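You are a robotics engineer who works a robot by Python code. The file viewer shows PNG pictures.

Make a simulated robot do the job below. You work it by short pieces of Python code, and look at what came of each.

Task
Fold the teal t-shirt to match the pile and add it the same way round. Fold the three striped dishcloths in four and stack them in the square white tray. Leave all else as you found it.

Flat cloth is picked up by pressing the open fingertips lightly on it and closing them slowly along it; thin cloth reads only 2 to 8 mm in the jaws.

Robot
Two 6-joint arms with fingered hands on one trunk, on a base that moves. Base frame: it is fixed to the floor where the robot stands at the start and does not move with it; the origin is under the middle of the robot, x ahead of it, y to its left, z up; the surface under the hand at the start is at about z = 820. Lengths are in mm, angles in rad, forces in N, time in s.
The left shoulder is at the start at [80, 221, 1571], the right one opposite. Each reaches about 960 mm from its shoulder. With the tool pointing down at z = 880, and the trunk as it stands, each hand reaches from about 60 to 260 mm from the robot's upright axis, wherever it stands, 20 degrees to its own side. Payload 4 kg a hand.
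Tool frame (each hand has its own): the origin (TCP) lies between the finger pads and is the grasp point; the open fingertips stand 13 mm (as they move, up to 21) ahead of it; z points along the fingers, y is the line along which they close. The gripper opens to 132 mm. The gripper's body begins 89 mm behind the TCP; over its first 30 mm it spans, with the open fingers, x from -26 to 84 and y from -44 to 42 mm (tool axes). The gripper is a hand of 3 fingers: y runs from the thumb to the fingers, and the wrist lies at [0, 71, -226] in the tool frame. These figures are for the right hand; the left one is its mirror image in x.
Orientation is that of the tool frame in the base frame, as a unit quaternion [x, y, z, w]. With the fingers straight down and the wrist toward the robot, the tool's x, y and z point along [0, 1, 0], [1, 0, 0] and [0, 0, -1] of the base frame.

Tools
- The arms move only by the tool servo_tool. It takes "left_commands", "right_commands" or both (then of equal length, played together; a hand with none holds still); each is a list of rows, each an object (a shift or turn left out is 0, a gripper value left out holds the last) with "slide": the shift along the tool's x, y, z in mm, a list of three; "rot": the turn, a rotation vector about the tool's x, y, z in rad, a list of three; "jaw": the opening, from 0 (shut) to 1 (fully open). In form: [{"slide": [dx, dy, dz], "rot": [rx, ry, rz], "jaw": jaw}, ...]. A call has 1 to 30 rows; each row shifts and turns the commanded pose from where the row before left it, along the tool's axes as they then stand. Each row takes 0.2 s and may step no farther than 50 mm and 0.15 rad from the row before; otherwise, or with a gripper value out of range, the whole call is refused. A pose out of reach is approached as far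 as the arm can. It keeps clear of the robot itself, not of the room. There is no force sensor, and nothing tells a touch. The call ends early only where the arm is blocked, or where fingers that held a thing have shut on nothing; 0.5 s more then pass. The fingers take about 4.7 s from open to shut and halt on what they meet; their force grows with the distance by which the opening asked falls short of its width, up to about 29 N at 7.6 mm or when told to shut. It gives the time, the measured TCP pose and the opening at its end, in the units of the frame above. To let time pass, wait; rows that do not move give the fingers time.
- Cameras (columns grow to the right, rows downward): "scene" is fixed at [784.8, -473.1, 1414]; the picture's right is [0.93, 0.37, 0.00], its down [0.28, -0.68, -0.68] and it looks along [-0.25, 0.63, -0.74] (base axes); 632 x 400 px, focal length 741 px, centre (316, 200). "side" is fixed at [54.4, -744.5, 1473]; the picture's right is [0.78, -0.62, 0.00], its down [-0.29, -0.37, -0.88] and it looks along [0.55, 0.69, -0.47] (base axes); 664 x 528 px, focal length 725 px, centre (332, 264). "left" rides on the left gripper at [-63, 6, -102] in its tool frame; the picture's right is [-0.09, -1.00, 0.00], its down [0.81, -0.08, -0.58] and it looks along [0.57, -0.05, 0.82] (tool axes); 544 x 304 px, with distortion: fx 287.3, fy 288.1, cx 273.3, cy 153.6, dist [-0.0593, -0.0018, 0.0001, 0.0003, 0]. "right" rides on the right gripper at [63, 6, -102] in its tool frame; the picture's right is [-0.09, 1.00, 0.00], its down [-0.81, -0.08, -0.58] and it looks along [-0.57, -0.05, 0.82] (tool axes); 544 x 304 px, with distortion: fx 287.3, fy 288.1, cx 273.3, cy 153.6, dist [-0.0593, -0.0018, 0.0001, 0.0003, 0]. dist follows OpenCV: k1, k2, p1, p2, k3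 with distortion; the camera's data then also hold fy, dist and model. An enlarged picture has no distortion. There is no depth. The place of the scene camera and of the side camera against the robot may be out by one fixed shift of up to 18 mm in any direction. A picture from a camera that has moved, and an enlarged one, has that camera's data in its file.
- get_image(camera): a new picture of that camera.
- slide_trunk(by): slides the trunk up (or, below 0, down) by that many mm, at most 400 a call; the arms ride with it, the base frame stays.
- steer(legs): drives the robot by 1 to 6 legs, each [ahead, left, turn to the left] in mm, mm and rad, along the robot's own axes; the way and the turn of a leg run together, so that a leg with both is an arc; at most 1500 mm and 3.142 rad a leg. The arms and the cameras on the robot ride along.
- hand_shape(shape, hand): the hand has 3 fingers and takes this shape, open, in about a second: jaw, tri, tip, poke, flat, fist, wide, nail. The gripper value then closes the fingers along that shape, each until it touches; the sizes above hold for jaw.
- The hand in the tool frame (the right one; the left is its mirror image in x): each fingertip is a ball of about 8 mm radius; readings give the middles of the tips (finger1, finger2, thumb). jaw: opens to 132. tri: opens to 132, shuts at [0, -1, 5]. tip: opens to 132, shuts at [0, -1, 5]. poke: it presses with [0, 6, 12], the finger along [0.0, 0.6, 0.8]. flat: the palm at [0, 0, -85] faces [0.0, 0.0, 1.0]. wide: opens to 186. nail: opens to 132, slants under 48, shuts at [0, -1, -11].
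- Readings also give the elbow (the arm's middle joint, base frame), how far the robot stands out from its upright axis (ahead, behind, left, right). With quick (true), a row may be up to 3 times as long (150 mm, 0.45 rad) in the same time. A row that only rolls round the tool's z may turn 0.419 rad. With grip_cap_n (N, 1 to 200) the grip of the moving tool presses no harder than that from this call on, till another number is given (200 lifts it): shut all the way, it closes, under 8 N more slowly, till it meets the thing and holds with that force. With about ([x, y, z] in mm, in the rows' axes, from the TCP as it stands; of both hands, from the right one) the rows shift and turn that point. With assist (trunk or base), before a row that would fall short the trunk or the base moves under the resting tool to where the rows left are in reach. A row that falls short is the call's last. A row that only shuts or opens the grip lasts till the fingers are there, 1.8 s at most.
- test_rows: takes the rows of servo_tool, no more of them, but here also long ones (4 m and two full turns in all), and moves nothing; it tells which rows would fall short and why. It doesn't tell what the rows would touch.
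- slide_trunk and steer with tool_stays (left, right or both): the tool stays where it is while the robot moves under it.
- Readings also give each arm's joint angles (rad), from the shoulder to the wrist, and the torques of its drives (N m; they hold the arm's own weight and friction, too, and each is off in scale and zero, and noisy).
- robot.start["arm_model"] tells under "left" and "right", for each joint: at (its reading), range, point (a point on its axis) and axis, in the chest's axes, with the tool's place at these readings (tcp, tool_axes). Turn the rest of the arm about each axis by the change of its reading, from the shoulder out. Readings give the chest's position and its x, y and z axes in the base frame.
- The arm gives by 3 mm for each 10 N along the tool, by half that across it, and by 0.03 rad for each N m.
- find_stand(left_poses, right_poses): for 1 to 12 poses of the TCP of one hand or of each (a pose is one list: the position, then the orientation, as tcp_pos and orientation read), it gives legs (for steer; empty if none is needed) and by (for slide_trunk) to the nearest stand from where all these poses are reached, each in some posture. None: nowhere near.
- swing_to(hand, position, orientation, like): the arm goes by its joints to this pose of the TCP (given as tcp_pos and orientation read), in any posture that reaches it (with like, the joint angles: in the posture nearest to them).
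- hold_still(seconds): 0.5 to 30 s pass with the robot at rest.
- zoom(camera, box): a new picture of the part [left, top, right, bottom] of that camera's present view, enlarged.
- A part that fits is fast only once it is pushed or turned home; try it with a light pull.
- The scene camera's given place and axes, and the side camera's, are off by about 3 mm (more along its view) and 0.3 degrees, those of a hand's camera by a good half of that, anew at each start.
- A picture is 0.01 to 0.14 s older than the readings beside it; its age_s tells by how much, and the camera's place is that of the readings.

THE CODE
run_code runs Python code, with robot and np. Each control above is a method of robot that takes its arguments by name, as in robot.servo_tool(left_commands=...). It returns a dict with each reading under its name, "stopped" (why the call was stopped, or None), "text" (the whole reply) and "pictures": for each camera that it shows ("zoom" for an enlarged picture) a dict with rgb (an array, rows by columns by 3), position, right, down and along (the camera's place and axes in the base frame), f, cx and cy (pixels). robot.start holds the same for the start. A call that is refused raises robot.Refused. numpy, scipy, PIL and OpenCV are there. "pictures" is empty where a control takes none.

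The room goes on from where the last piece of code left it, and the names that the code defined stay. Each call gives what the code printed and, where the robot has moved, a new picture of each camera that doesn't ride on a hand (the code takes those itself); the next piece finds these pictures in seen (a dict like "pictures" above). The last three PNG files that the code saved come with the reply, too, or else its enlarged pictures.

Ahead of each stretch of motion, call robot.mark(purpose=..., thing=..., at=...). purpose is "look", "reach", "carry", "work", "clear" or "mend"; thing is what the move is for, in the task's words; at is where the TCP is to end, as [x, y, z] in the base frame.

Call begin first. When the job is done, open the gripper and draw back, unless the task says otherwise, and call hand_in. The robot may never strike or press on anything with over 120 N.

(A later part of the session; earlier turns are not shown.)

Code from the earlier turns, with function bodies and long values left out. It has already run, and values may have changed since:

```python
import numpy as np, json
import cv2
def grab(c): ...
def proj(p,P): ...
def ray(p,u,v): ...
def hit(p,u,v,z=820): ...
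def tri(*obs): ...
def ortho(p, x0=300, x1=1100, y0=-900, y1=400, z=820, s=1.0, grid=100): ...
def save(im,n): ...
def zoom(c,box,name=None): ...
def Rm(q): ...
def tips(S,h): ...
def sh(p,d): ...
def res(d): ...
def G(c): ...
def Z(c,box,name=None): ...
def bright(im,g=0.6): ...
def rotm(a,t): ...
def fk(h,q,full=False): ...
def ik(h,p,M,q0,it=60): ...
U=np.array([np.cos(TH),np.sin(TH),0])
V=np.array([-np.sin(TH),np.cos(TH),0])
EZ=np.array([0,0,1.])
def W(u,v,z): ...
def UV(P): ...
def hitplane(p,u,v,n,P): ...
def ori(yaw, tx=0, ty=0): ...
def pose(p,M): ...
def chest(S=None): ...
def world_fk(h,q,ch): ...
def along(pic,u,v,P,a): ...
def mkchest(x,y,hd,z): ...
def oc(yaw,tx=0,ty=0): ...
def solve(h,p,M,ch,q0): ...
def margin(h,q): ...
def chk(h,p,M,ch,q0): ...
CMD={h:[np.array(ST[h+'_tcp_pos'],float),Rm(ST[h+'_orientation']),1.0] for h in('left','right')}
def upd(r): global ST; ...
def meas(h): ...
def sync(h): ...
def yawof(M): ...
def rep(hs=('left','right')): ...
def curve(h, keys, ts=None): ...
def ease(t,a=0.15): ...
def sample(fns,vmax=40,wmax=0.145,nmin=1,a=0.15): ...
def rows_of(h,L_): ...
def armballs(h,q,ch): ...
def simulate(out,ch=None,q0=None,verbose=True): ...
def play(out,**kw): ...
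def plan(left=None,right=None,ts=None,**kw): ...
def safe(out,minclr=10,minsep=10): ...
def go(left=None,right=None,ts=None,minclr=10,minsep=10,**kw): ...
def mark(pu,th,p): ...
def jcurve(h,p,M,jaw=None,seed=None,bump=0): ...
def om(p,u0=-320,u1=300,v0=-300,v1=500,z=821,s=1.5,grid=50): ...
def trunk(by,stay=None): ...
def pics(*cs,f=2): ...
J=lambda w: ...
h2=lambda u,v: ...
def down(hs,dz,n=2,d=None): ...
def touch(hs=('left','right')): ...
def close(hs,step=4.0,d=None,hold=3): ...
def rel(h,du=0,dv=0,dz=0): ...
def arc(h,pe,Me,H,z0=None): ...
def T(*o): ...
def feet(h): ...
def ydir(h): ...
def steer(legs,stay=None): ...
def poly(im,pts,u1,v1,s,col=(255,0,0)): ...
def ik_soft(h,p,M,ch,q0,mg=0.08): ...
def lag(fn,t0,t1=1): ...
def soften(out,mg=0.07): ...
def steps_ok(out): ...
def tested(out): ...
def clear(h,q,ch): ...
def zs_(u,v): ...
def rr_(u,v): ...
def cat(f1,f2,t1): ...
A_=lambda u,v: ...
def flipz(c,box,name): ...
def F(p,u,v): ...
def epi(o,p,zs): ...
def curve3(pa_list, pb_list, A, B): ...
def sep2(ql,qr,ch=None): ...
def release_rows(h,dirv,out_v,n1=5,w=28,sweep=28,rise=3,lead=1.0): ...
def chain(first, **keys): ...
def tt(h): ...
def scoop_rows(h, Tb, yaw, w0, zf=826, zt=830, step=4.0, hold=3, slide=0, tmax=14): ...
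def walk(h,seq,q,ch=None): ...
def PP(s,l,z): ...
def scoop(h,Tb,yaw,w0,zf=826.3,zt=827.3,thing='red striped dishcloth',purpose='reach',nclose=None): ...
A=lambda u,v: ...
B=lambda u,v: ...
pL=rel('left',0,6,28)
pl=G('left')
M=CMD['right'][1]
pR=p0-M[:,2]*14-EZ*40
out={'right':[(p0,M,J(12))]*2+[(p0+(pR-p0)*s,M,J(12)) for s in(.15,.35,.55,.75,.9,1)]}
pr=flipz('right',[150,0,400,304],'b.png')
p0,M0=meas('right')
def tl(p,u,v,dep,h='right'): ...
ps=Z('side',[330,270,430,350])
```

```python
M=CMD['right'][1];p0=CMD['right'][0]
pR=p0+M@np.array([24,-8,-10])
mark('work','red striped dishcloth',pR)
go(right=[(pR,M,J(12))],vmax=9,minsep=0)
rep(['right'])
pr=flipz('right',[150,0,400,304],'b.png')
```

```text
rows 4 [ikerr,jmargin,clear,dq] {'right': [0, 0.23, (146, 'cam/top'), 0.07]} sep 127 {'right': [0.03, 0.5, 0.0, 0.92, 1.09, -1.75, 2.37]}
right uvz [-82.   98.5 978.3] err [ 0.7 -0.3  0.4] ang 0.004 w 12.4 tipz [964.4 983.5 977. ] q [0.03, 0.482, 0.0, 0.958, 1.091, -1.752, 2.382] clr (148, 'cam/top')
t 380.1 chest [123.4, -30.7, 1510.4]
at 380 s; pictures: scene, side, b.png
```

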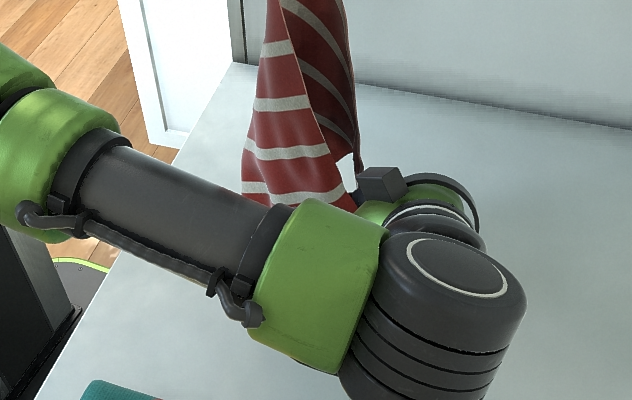

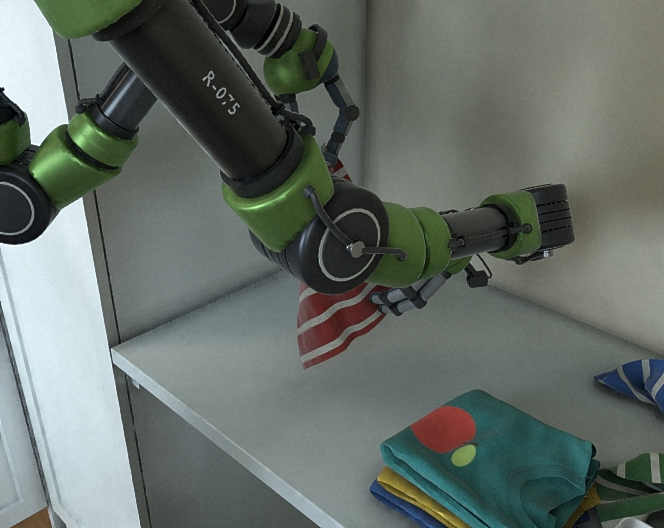

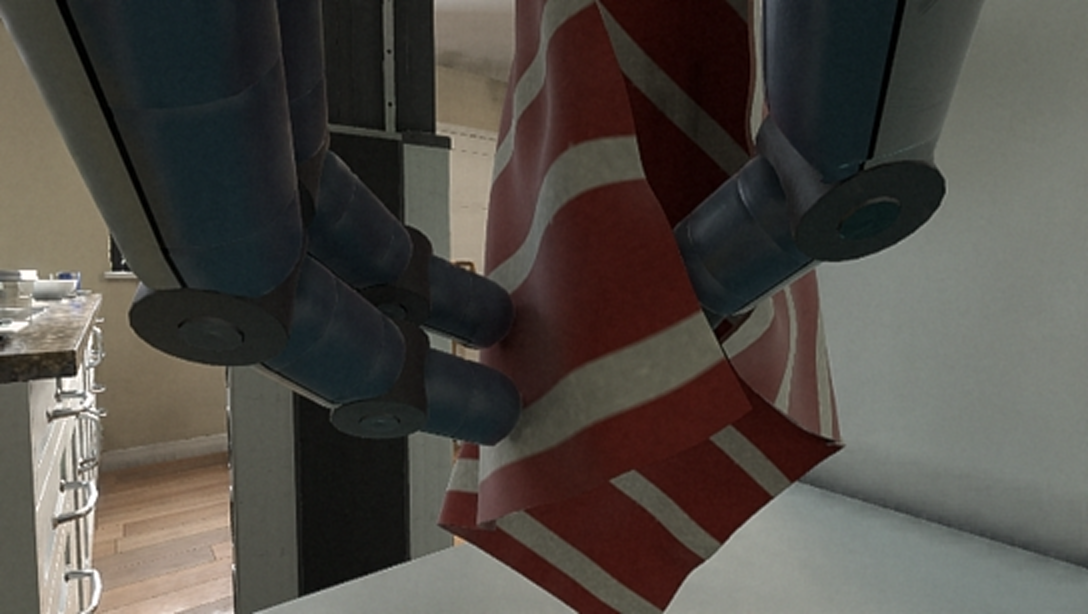

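```python
M=CMD['right'][1];p0=CMD['right'][0]
pR=p0+M@np.array([8,-10,-13])
mark('reach','red striped dishcloth',pR)
out=plan(right=[(pR,M,J(12))],vmax=7)
play(out)
pr=flipz('right',[150,0,400,304],'a.png')
play({'right':[(pR,M,0)]*4})
rep(['right']);print(tt('right'))
pr=flipz('right',[150,0,400,304],'b.png')
```

```text
right uvz [-64.1  97.4 980.8] err [ 0.6 -0.8  0.5] ang 0.004 w 0.0 tipz [969.1 986.4 978.8] q [0.028, 0.552, 0.0, 0.853, 1.084, -1.733, 2.351] clr (152, 'cam/top')
t 383.6 chest [123.4, -30.6, 1510.4]
[[10.9, 3.2, 4.8], [-12.4, 3.3, 6.3], [-0.0, -4.4, 3.7]]
at 384 s; pictures: scene, side, a.png, b.png
```

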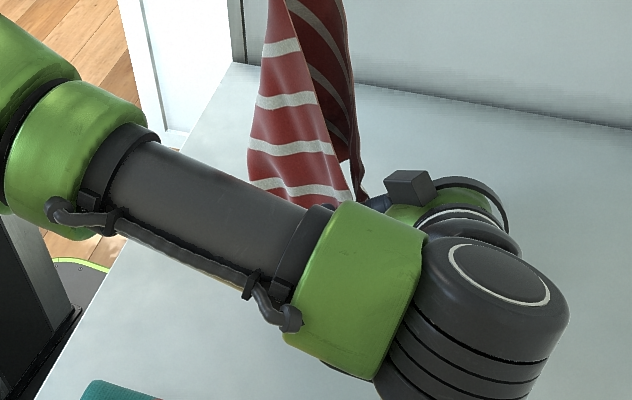

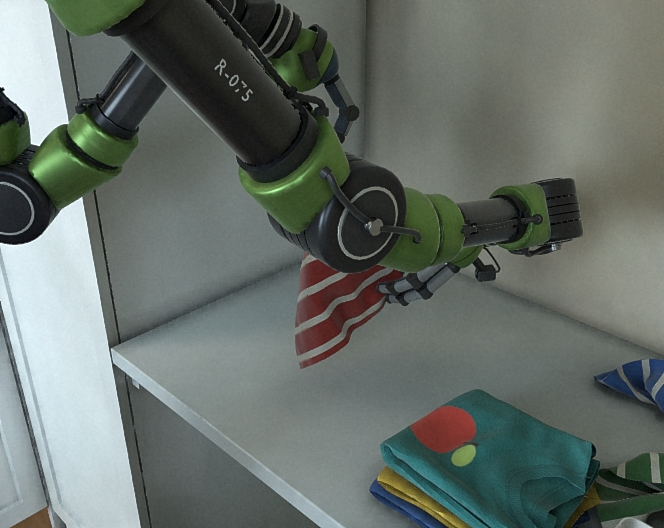

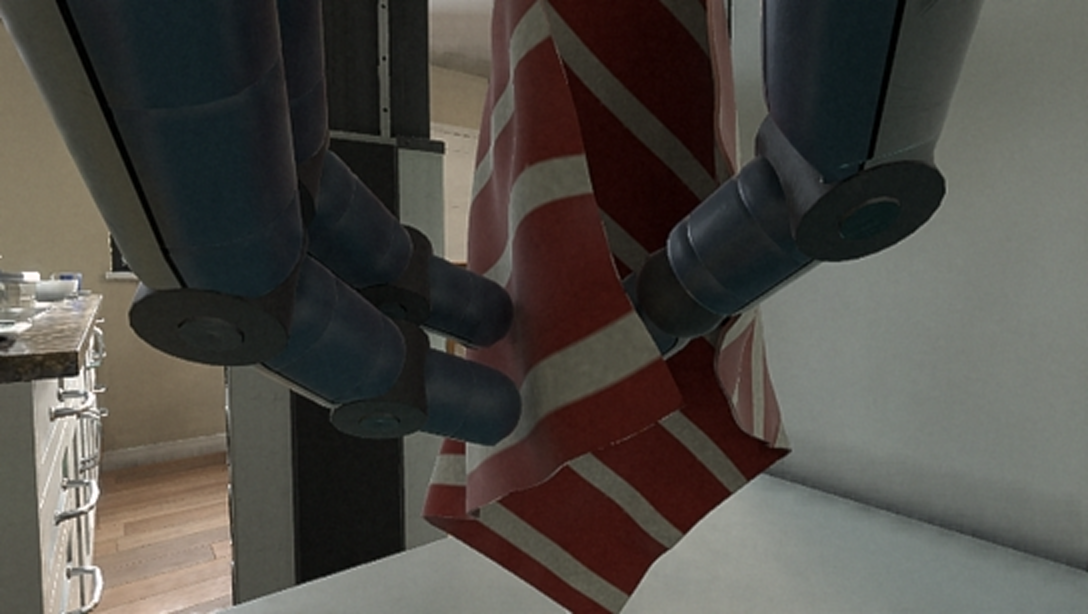

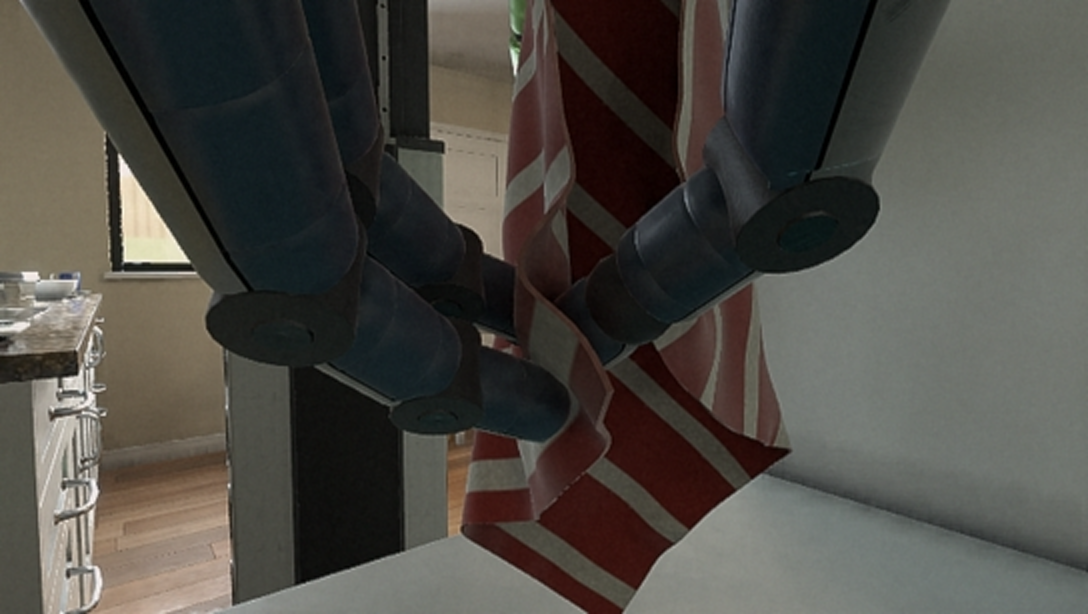

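```python
pL=W(-200,272,1095);pR=W(-195,64,1075)
mark('work','red striped dishcloth',pR)
out=plan(left=[(W(-160,215,1140),oc(-190,8,3),0),(pL,oc(-176,0,0),0)],right=[(W(-135,80,1020),oc(-142,2,-26),0),(pR,oc(-156,0,0),0)],ts=[.5,1],vmax=22)
print([round(np.linalg.norm(a[0]-b[0])) for a,b in zip(out['left'],out['right'])])
if safe(out): play(out)
upd(robot.hold_still(seconds=0.5))
rep()
a,b=pics('left','right')
```

```text
[208, 198, 190, 185, 182, 183, 187, 195, 205, 209]
rows 10 [ikerr,jmargin,clear,dq] {'left': [0, 0.16, (59, 'elbow/left'), 0.04], 'right': [0, 0.13, (147, 'cam/top'), 0.29]} sep 121 {'left': [-0.63, -0.15, 0.0, 2.4, -0.49, -1.72, -2.53], 'right': [-0.2, -0.2, 0.0, 2.38, 0.21, -1.51, 2.87]}
left uvz [-199.4  272.6 1095.5] err [0.6 0.7 0.5] ang 0.004 w 4.5 tipz [1092.7 1091.9 1096.4] q [-0.628, -0.15, 0.0, 2.409, -0.492, -1.719, -2.536] clr (86, 'fore/left')
right uvz [-194.7   64.7 1075.7] err [0.2 0.7 0.7] ang 0.004 w 0.0 tipz [1070.9 1069.4 1070.9] q [-0.211, -0.206, 0.0, 2.391, 0.206, -1.513, 2.875] clr (304, 'elbow/top')
t 386.8 chest [121.2, -30.2, 1510.4]
at 387 s; pictures: scene, side, a.png, b.png
```

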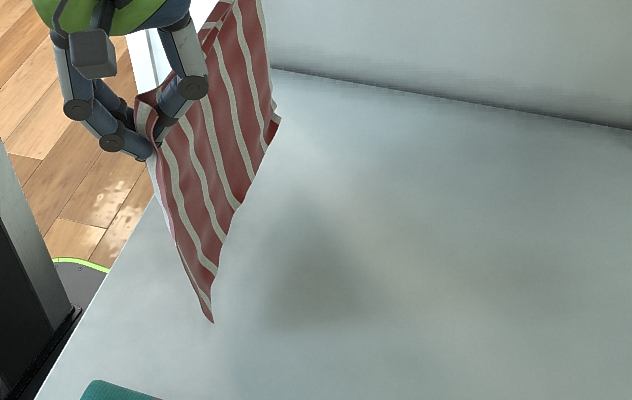

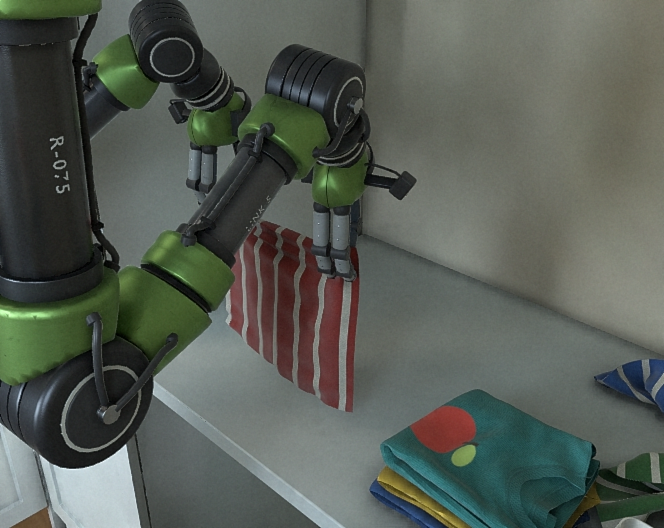

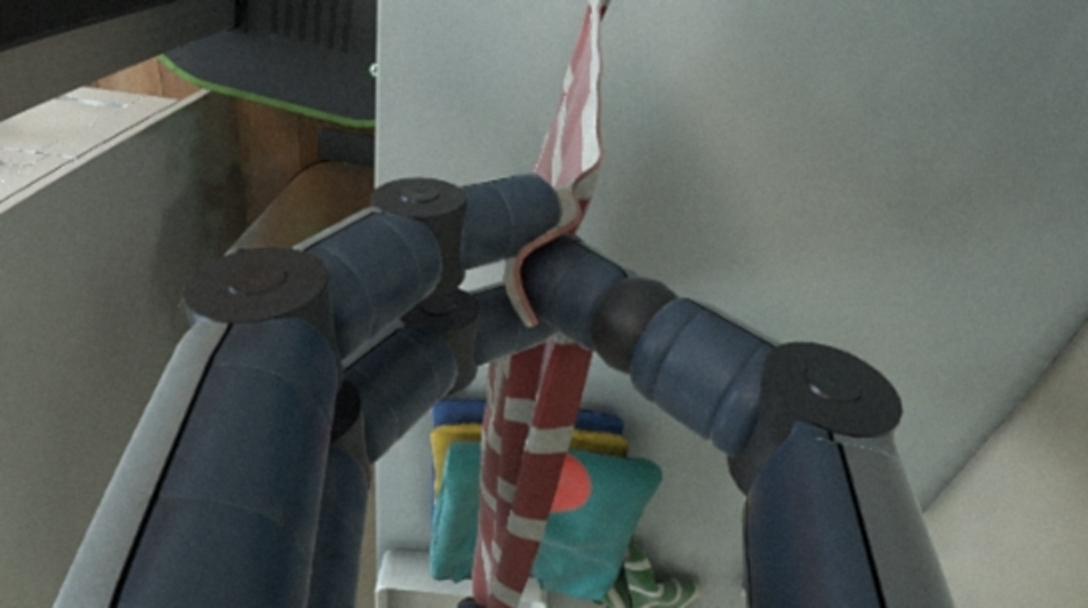

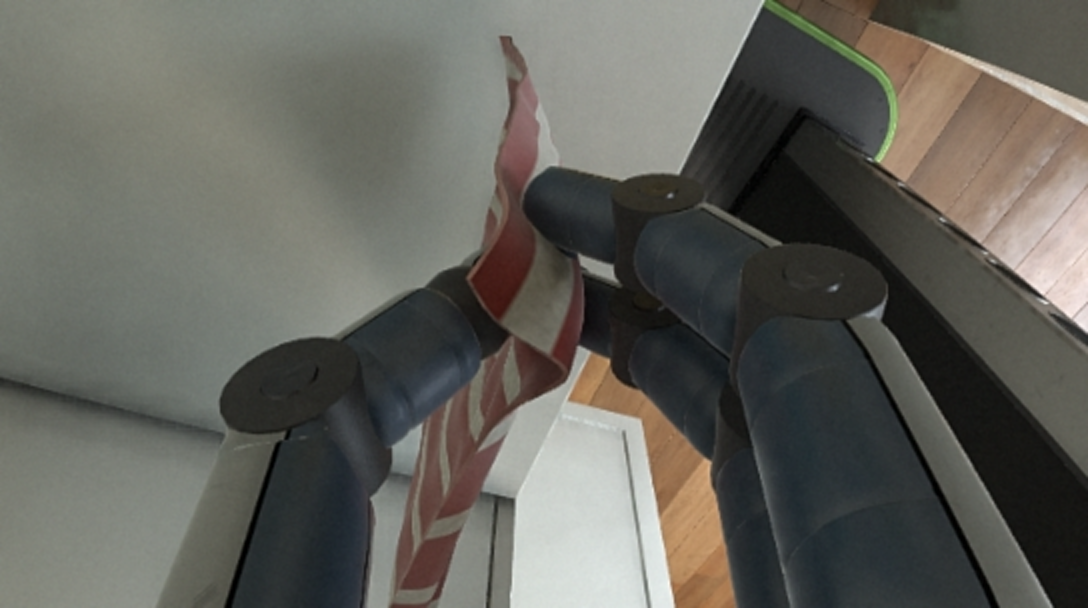

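```python
kL=[(W(-215,274,1074),oc(-176,0,0),0),(W(-160,275,1022),oc(-177,-4,0),0),(W(-45,275,925),oc(-178,-6,0),0)]
kR=[(W(-212,62,1054),oc(-157,0,0),0),(W(-160,62,1003),oc(-160,-4,0),0),(W(-48,62,907),oc(-163,-6,0),0)]
mark('work','red striped dishcloth',kR[-1][0])
out=plan(left=kL,right=kR,vmax=24)
if safe(out,minclr=8): play(out)
rep()
a,b=pics('left','right')
ps=Z('side',[230,270,450,460]);save(cv2.resize(ps['rgb'],None,fx=2,fy=2,interpolation=cv2.INTER_CUBIC),'c.png')
```

```text
rows 15 [ikerr,jmargin,clear,dq] {'left': [0, 0.17, (41, 'elbow/left'), 0.08], 'right': [0, 0.1, (164, 'cam/top'), 0.08]} sep 116 {'left': [-0.32, 0.1, 0.0, 1.62, -0.28, -1.2, -2.63], 'right': [-0.2, 0.14, 0.0, 1.53, 0.14, -1.09, 2.9]}
left uvz [-45.9 274.5 924.8] err [-0.8 -0.6 -0.2] ang 0.005 w 4.4 tipz [922.6 921.5 925.5] q [-0.323, 0.087, 0.0, 1.644, -0.276, -1.208, -2.634] clr (43, 'elbow/left')
right uvz [-47.7  63.2 908.1] err [0.2 1.2 1.1] ang 0.009 w 0.0 tipz [903.7 902.1 903.1] q [-0.209, 0.12, 0.0, 1.555, 0.127, -1.087, 2.904] clr (167, 'cam/top')
t 390.9 chest [122.8, -30.0, 1510.4]
at 391 s; pictures: scene, side, a.png, b.png, c.png
```

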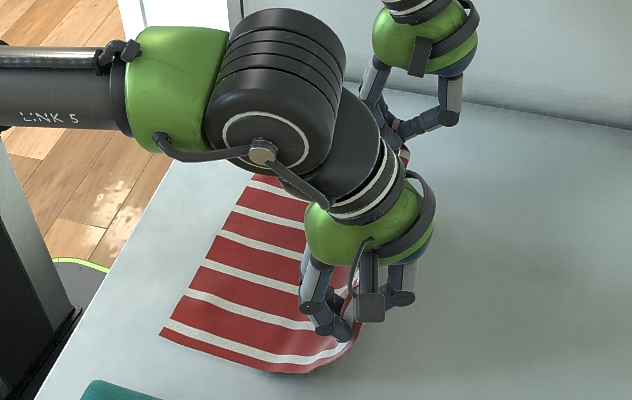

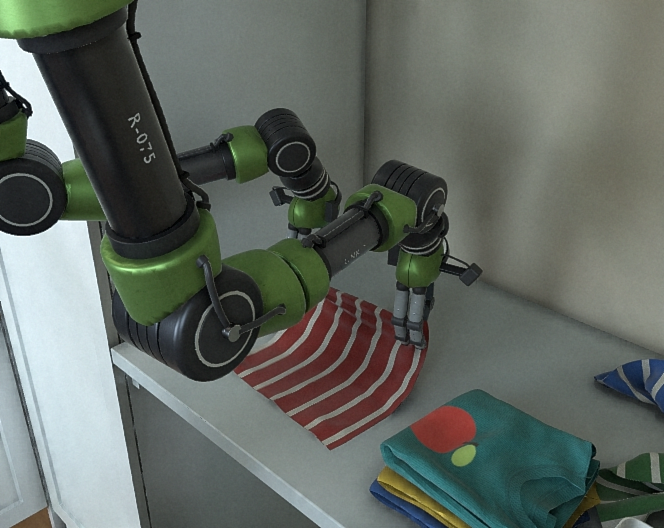

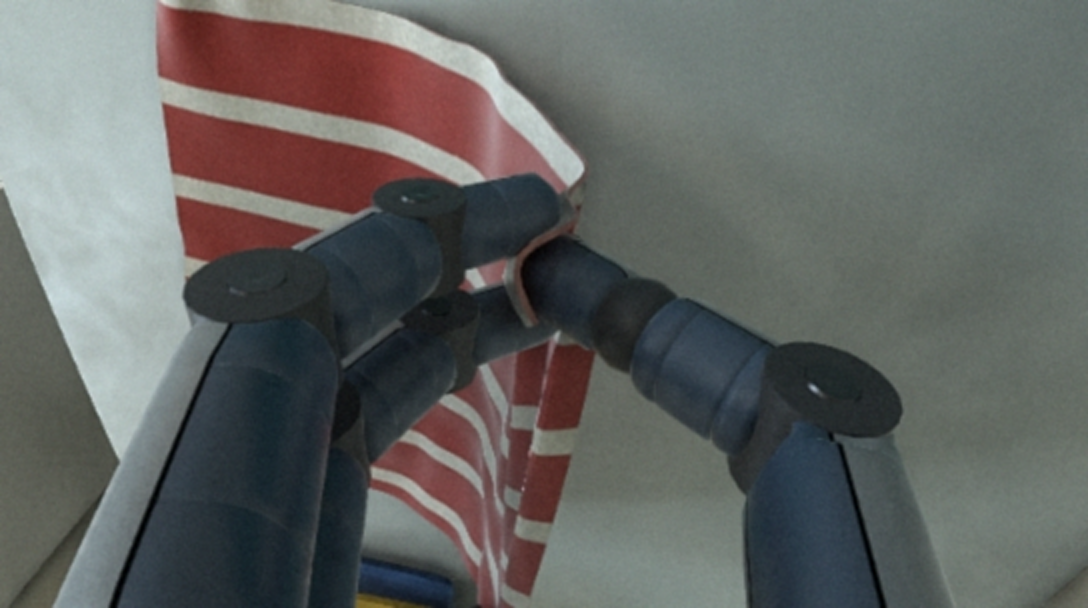

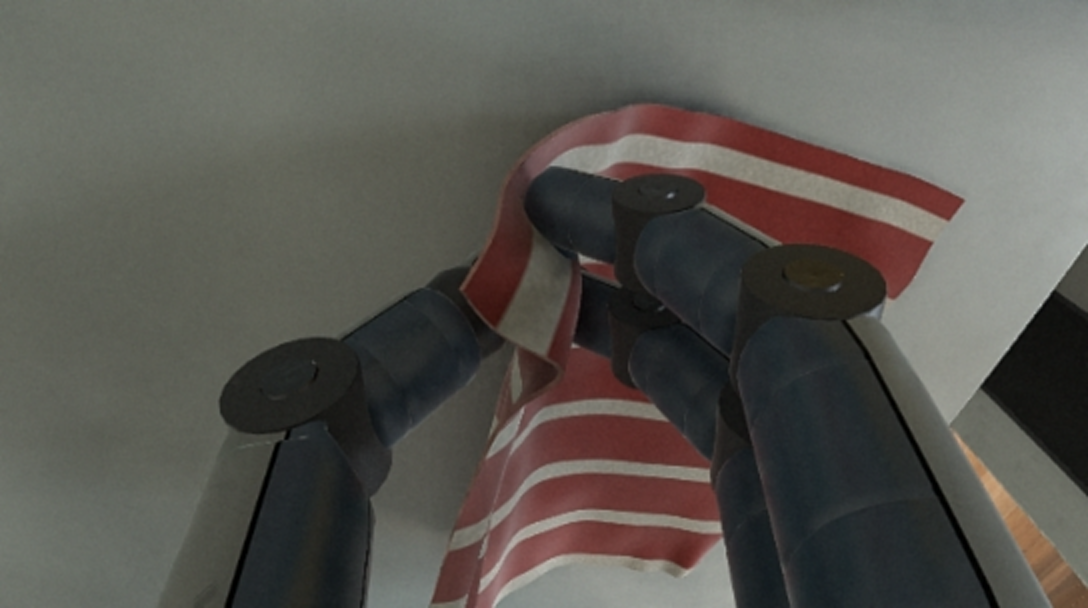

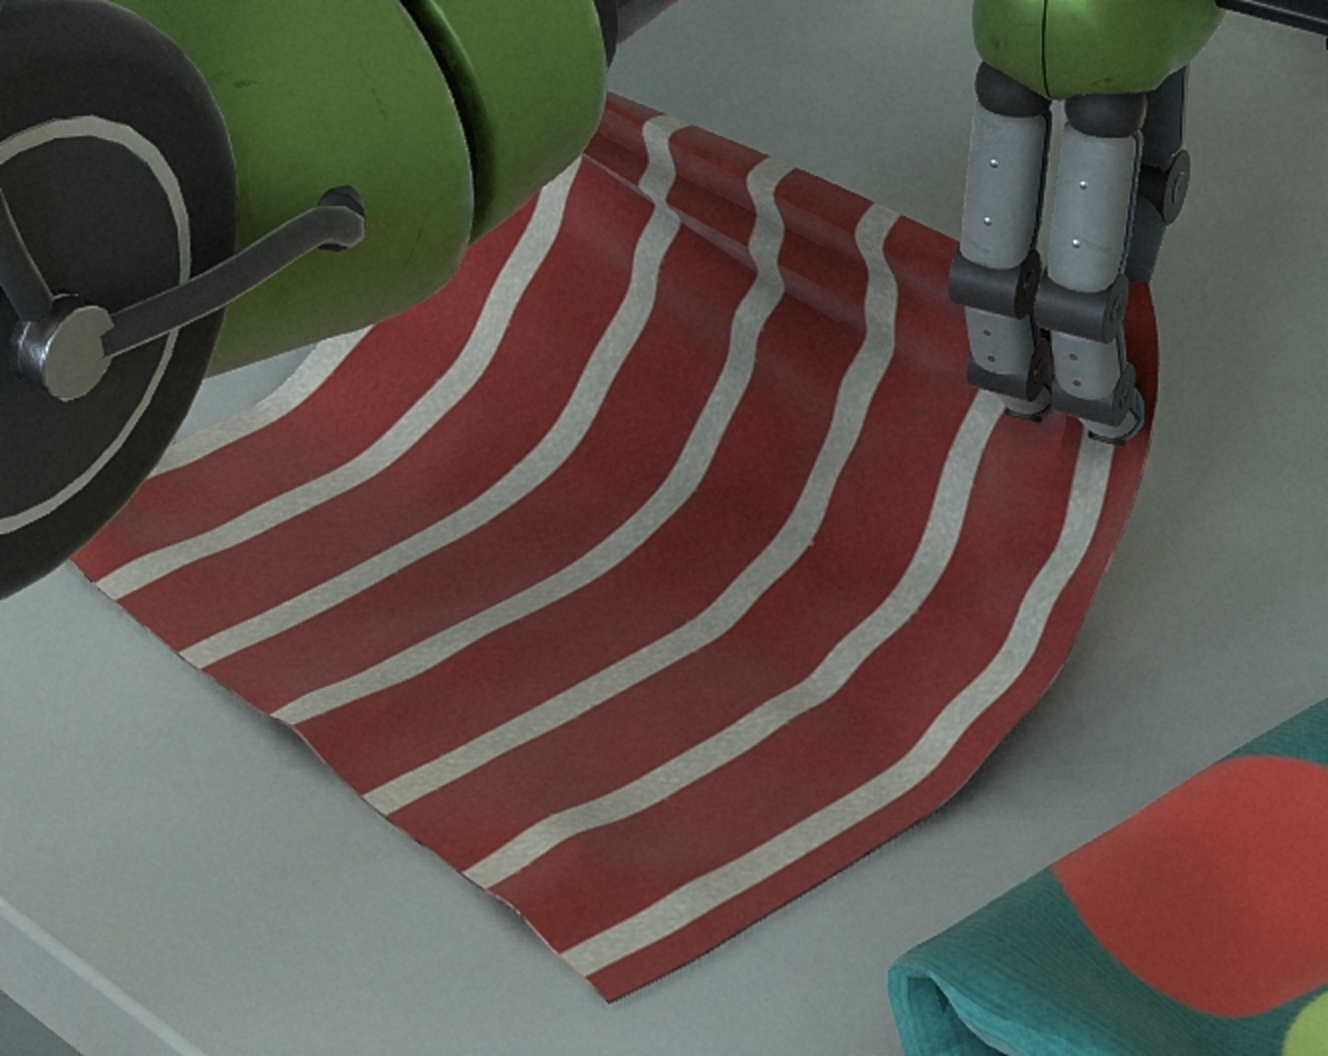

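```python
pl,pr=a,b
print('near right',UV(hit(ps,*h2(610,1000),822)),UV(hit(pr,*h2(965,201),822)))
print('left edge',[UV(hit(pl,*h2(u,v),822)).tolist() for u,v in[(160,5),(160,78),(174,174)]],UV(hit(pl,*h2(380,5),822)))
print('near edge',[UV(hit(ps,*h2(u,v),822)).tolist() for u,v in[(95,583),(180,653),(362,795),(462,872)]])
print('right side',[UV(hit(pr,*h2(u,v),822)).tolist() for u,v in[(880,163),(780,130),(700,112)]])
```

```text
near right [-224.2   55.3  822. ] [-224.6   54.5  822. ]
left edge [[-199.0, 296.3, 822.0], [-205.2, 270.0, 822.0], [-208.7, 230.5, 822.0]] [-117.4  305.1  822. ]
near edge [[-206.0, 269.3, 822.0], [-209.7, 229.2, 822.0], [-215.0, 152.0, 822.0], [-217.4, 112.9, 822.0]]
right side [[-178.9, 47.3, 822.0], [-134.6, 43.4, 822.0], [-103.9, 43.0, 822.0]]
at 391 s; pictures: none, as the robot has not moved
```

```python
kL=[(W(-90,279,918),oc(-180,6,0),0),(W(-140,284,888),oc(-182,19,0),0),(W(-174,288,850),oc(-184,28,0),0)]
kR=[(W(-92,67,900),oc(-165,6,0),0),(W(-140,72,878),oc(-169,19,0),0),(W(-172,76,850),oc(-170,28,-3),0)]
mark('work','red striped dishcloth',kR[-1][0])
out=plan(left=kL,right=kR,vmax=20)
if safe(out,minclr=8): play(out)
rep()
a,b=pics('left','right')
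im=om(G('scene'),-260,-40,20,340,z=827,s=3,grid=20);save(im,'c.png')
```

```text
rows 11 [ikerr,jmargin,clear,dq] {'left': [0, 0.38, (47, 'elbow/left'), 0.18], 'right': [0, 0.04, (19, 'cam/top'), 0.33]} sep 117 {'left': [-0.76, -0.42, 0.0, 1.69, -1.32, -0.76, -1.54], 'right': [-0.23, -0.44, 0.0, 1.7, 0.89, -0.12, 2.26]}
left uvz [-174.5  288.1  851.3] err [-0.5  0.1  1.3] ang 0.006 w 4.3 tipz [846.1 847.  852.8] q [-0.756, -0.426, 0.0, 1.702, -1.318, -0.761, -1.536] clr (89, 'cam/left')
right uvz [-170.9   77.2  850.8] err [1.  1.3 0.8] ang 0.006 w 0.0 tipz [843.6 844.2 849.2] q [-0.246, -0.445, 0.0, 1.709, 0.852, -0.113, 2.304] clr (91, 'cam/top')
t 393.9 chest [120.5, -30.0, 1510.4]
at 394 s; pictures: scene, side, a.png, b.png, c.png
```

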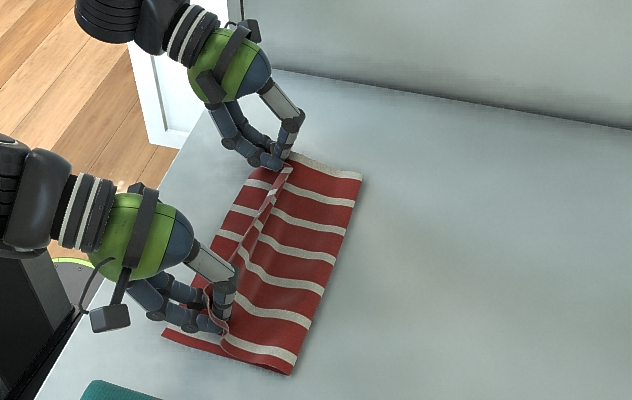

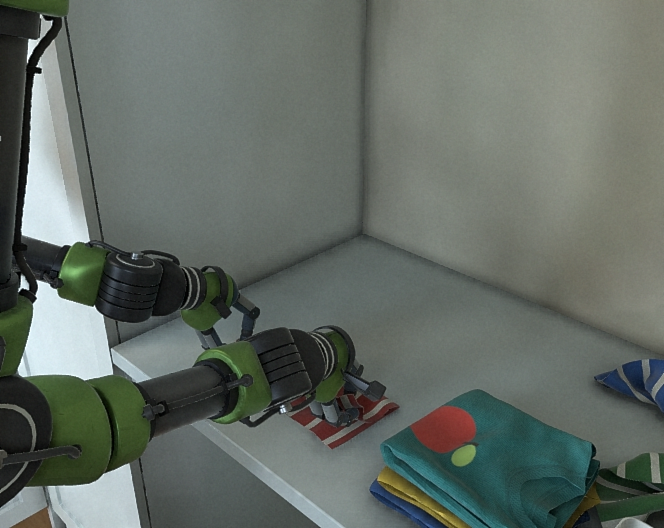

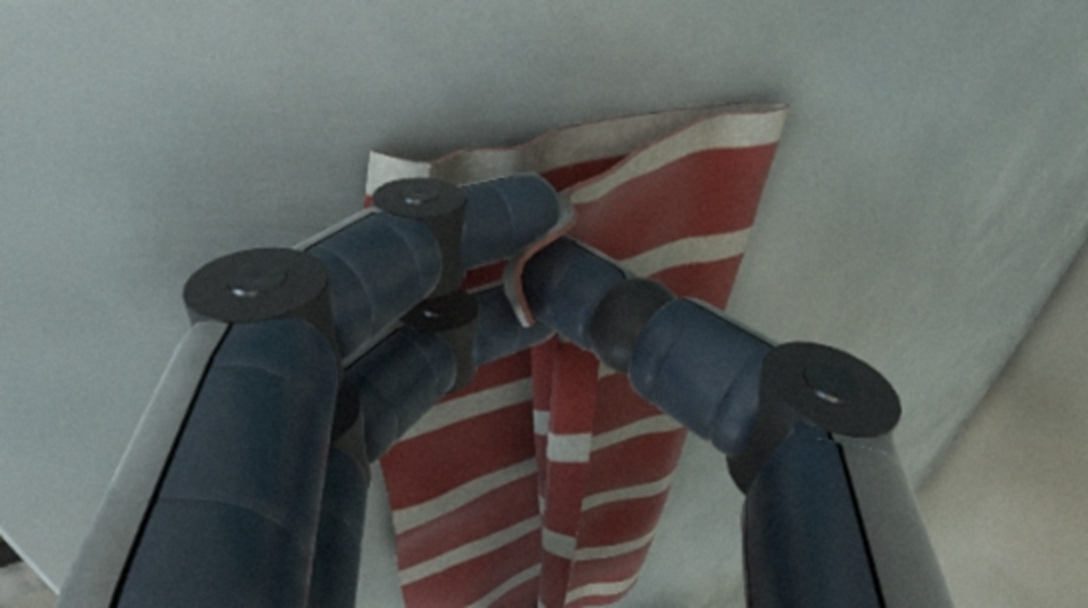

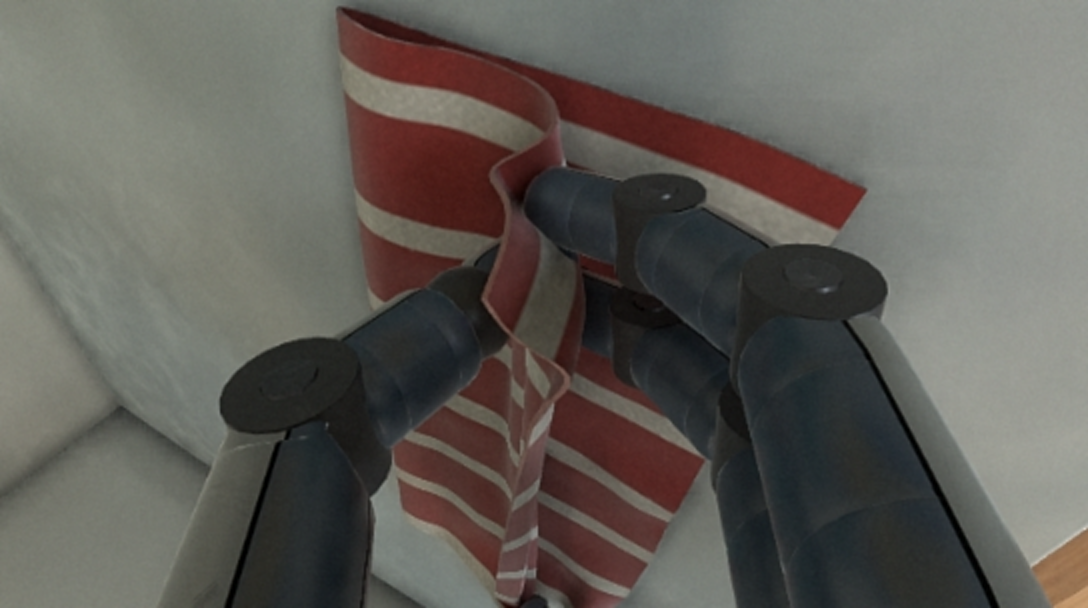

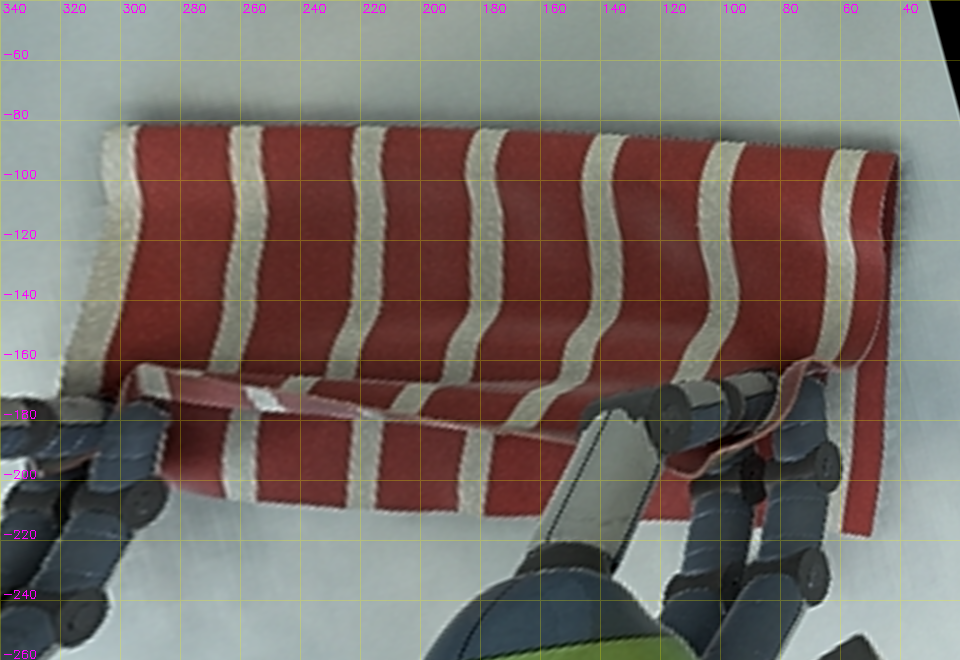

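```python
pl,pr=a,b
print('L corner',UV(hit(pl,*h2(370,151),823)),'fold',UV(hit(pl,*h2(788,106),826)))
print('R corner',UV(hit(pr,*h2(866,190),822)),'fold',UV(hit(pr,*h2(338,8),826)))
o1=plan(left=[(W(-177,285,848),oc(-184,38,0),0)],right=[(W(-181,78,847),oc(-168,38,-4),0)],vmax=10,nmin=3)
old={h:list(CMD[h]) for h in CMD}
for h in o1: CMD[h]=list(o1[h][-1])
first={'left':o1['left']+release_rows('left',-U,V*8,w=24,sweep=24,rise=2),'right':o1['right']+release_rows('right',-U,-V*10,w=24,sweep=34,rise=2)}
CMD.update(old)
mark('clear','red striped dishcloth',W(-200,110,920))
out=chain(first,left=[(W(-232,305,885),oc(-183,32,0),J(34)),(W(-275,355,945),oc(-178,25,0),J(34))],right=[(W(-235,72,880),oc(-160,30,-3),J(40)),(W(-200,110,920),oc(-130,12,0),J(45))],ts=[.35,1],vmax=30)
if safe(out,minclr=8): play(out)
rep()
a,b=pics('left','right')
im=om(G('scene'),-260,-40,20,340,z=826,s=3,grid=20);save(im,'c.png')
```

```text
L corner [-201.6  309.9  823. ] fold [-84.2 306.1 826. ]
R corner [-222.5   53.8  822. ] fold [-96.8  43.6 826. ]
rows 19 [ikerr,jmargin,clear,dq] {'left': [0, 0.41, (34, 'cam/left'), 0.13], 'right': [0, 0.48, (5, 'cam/top'), 0.8]} sep 147 {'left': [-1.11, -0.73, 0.0, 2.16, -1.16, -1.23, -1.57], 'right': [-0.15, -0.35, 0.0, 1.97, 0.74, -1.06, 2.11]}
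left uvz [-174.5  288.1  851.3] err [-0.5  0.1  1.3] ang 0.006 w 4.3 tipz [846.1 847.  852.8] q [-0.756, -0.426, 0.0, 1.702, -1.318, -0.761, -1.536] clr (89, 'cam/left')
right uvz [-170.9   77.2  850.8] err [1.  1.3 0.8] ang 0.006 w 0.0 tipz [843.6 844.2 849.2] q [-0.246, -0.445, 0.0, 1.709, 0.852, -0.113, 2.304] clr (91, 'cam/top')
t 393.9 chest [120.5, -30.0, 1510.4]
at 394 s; pictures: a.png, b.png, c.png
```

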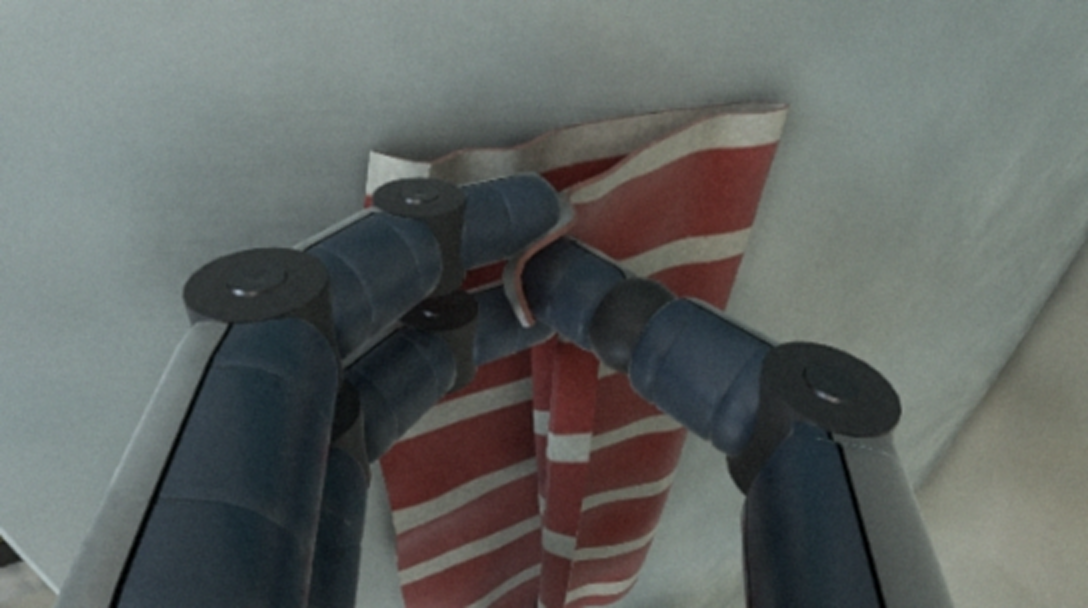

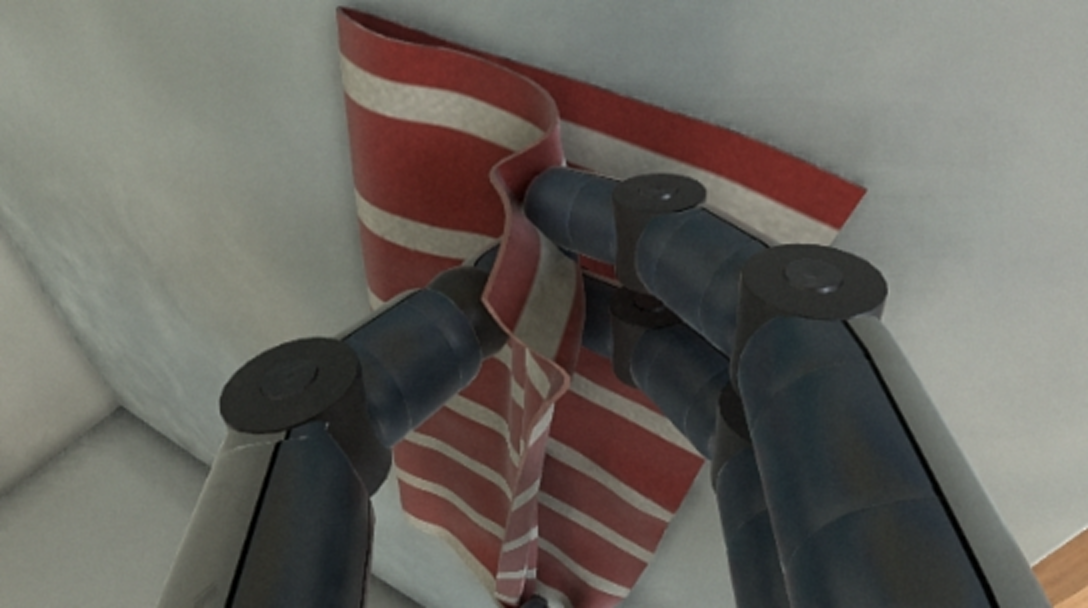

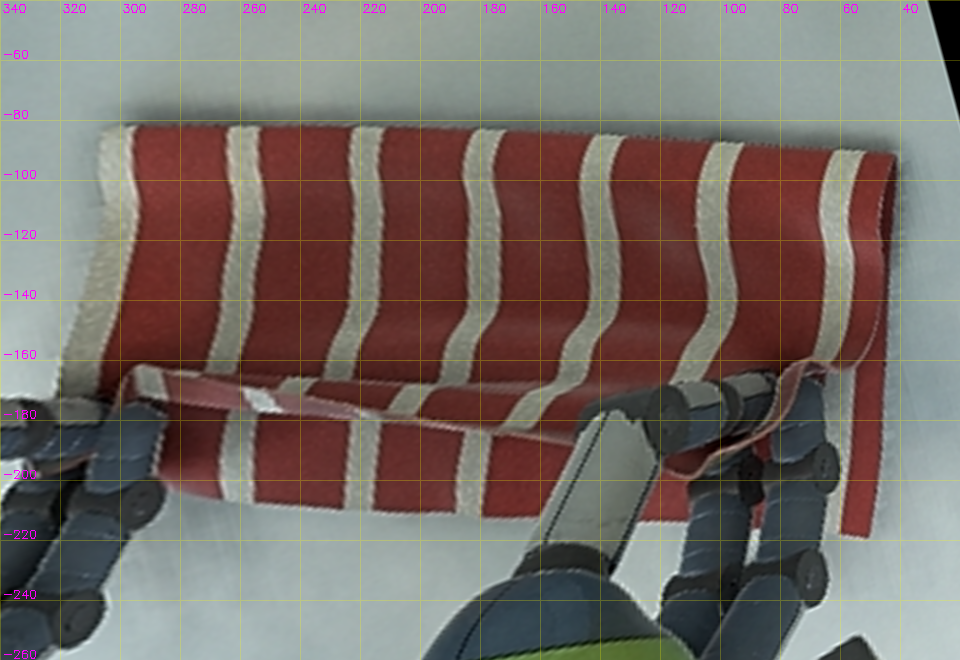

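```python
o1=plan(left=[(W(-175,284,848),oc(-184,36,0),0)],right=[(W(-177,78,848),oc(-160,34,-2),0)],vmax=10,nmin=3)
old={h:list(CMD[h]) for h in CMD}
for h in o1: CMD[h]=list(o1[h][-1])
first={'left':o1['left']+release_rows('left',-U,V*8,w=24,sweep=24,rise=2),'right':o1['right']+release_rows('right',-U,-V*6,w=24,sweep=36,rise=2)}
CMD.update(old)
mark('clear','red striped dishcloth',W(-200,120,920))
out=chain(first,left=[(W(-232,305,885),oc(-183,32,0),J(34)),(W(-275,355,945),oc(-178,25,0),J(34))],right=[(W(-232,78,885),oc(-150,28,-2),J(40)),(W(-200,120,925),oc(-125,10,0),J(45))],ts=[.35,1],vmax=30)
if safe(out,minclr=5): play(out)
rep()
a,b=pics('left','right')
im=om(G('scene'),-260,-40,20,340,z=826,s=3,grid=20);save(im,'c.png')
```

```text
rows 18 [ikerr,jmargin,clear,dq] {'left': [0, 0.41, (34, 'cam/left'), 0.1], 'right': [0, 0.58, (12, 'cam/top'), 0.59]} sep 148 {'left': [-1.11, -0.73, 0.0, 2.16, -1.16, -1.23, -1.57], 'right': [-0.18, -0.32, 0.0, 1.97, 0.72, -1.14, 2.11]}
left uvz [-274.8  355.2  944.5] err [ 0.2  0.3 -0.5] ang 0.002 w 32.8 tipz [929.6 928.4 951.4] q [-1.133, -0.742, 0.0, 2.162, -1.159, -1.248, -1.55] clr (34, 'cam/left')
right uvz [-198.9  119.7  924.3] err [ 1.1 -0.1 -0.7] ang 0.005 w 43.7 tipz [913.8 912.1 926.2] q [-0.187, -0.328, 0.0, 1.983, 0.721, -1.127, 2.108] clr (181, 'cam/top')
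t 399.1 chest [120.4, -29.3, 1510.4]
at 399 s; pictures: scene, side, a.png, b.png, c.png
```

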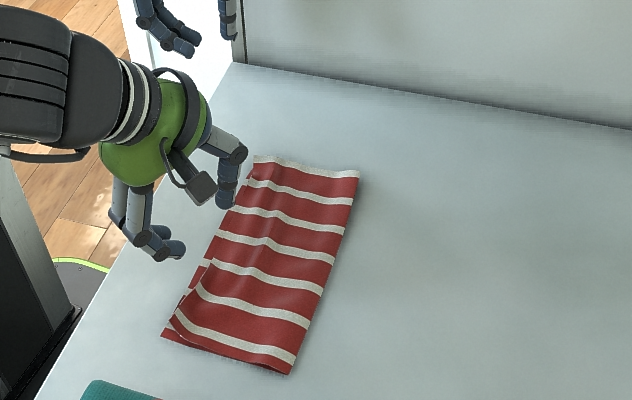

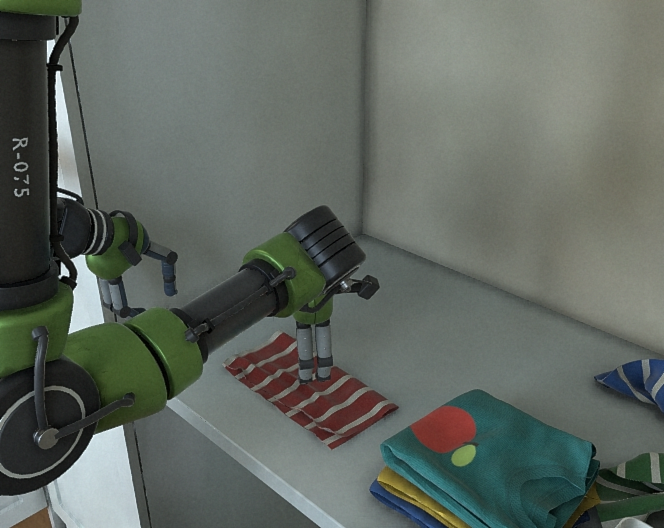

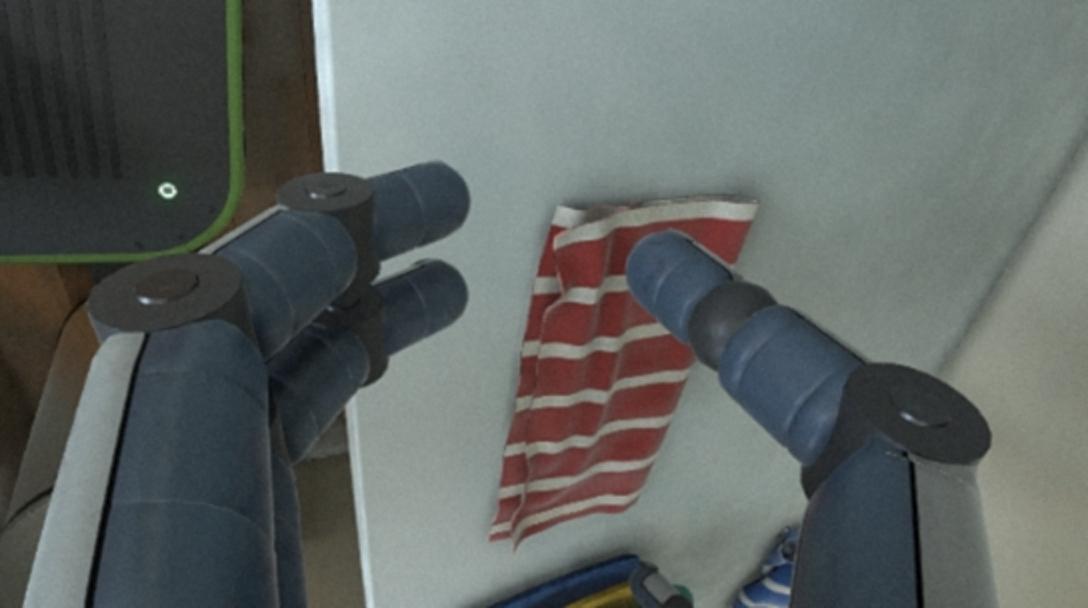

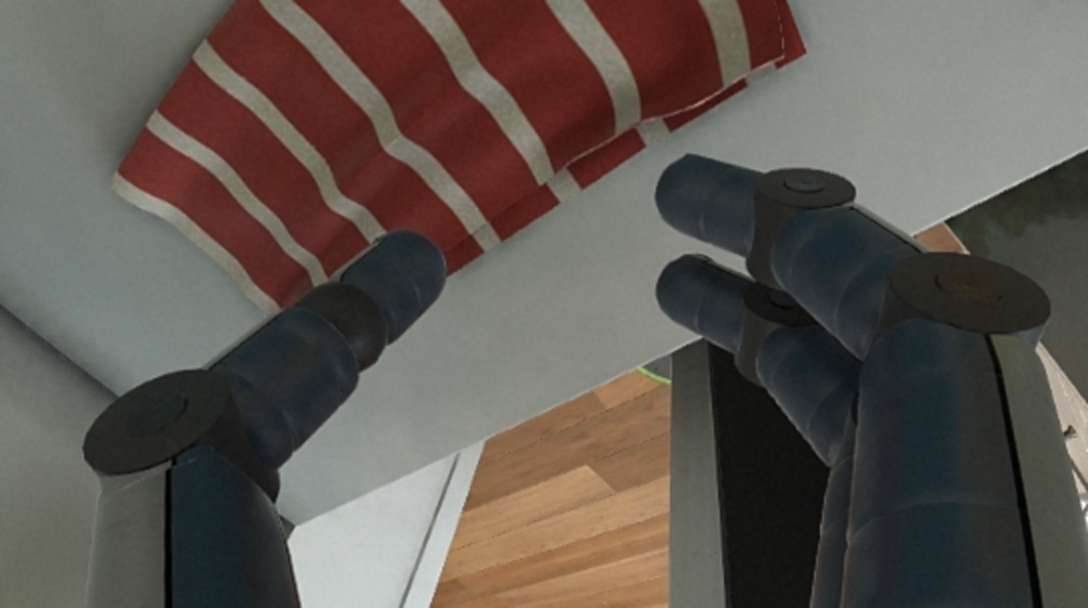

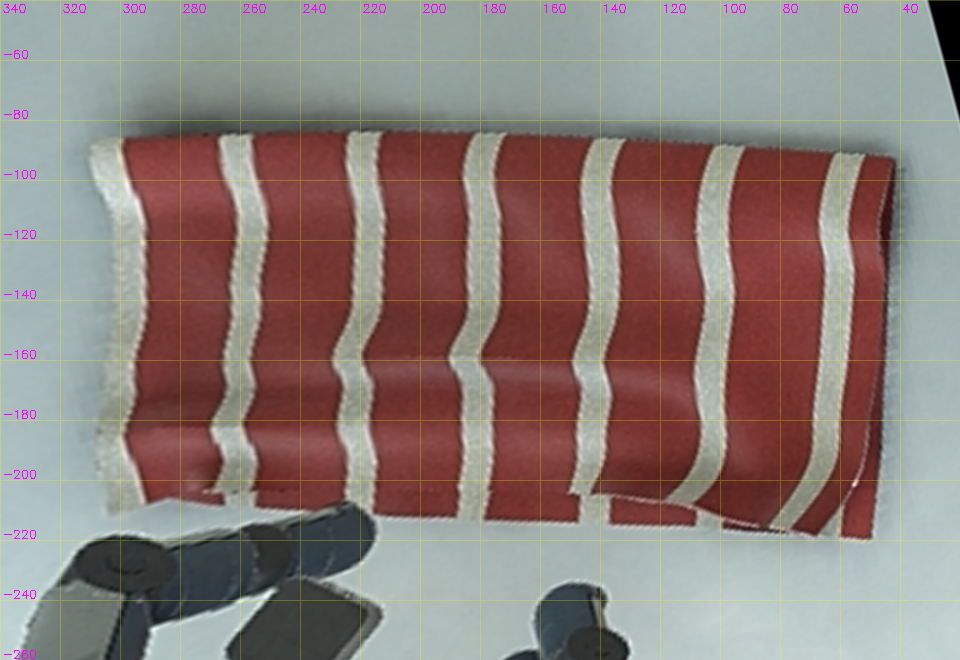

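```python
rows=scoop_rows('right',(-145,314),-94,50,zf=827.6,zt=825.4,slide=50)
p,M,j=rows[0]
mark('reach','red striped dishcloth',p)
out=plan(right=[(p+EZ*35,M,j)],vmax=30)
if safe(out): play(out)
rep(['right'])
pr=G('right');save(cv2.resize(pr['rgb'],None,fx=2,fy=2,interpolation=cv2.INTER_CUBIC),'a.png')
pl=Z('left',[250,70,410,160]);save(cv2.resize(pl['rgb'],None,fx=2,fy=2,interpolation=cv2.INTER_CUBIC),'b.png')
im=om(pr,-230,-60,220,340,z=824,s=5,grid=10);save(im,'c.png')
```

```text
rows 8 [ikerr,jmargin,clear,dq] {'right': [0, 0.61, (123, 'cam/top'), 0.11]} sep 84 {'right': [-0.62, 0.12, 0.0, 1.41, 0.59, -1.2, 2.02]}
right uvz [-146.   280.1  865.2] err [ 1.4 -0.  -0.8] ang 0.008 w 48.9 tipz [861.6 860.8 860.1] q [-0.627, 0.117, 0.0, 1.424, 0.581, -1.204, 2.023] clr (124, 'thumb/left')
t 401.1 chest [121.3, -28.3, 1510.4]
at 401 s; pictures: scene, side, a.png, b.png, c.png
```

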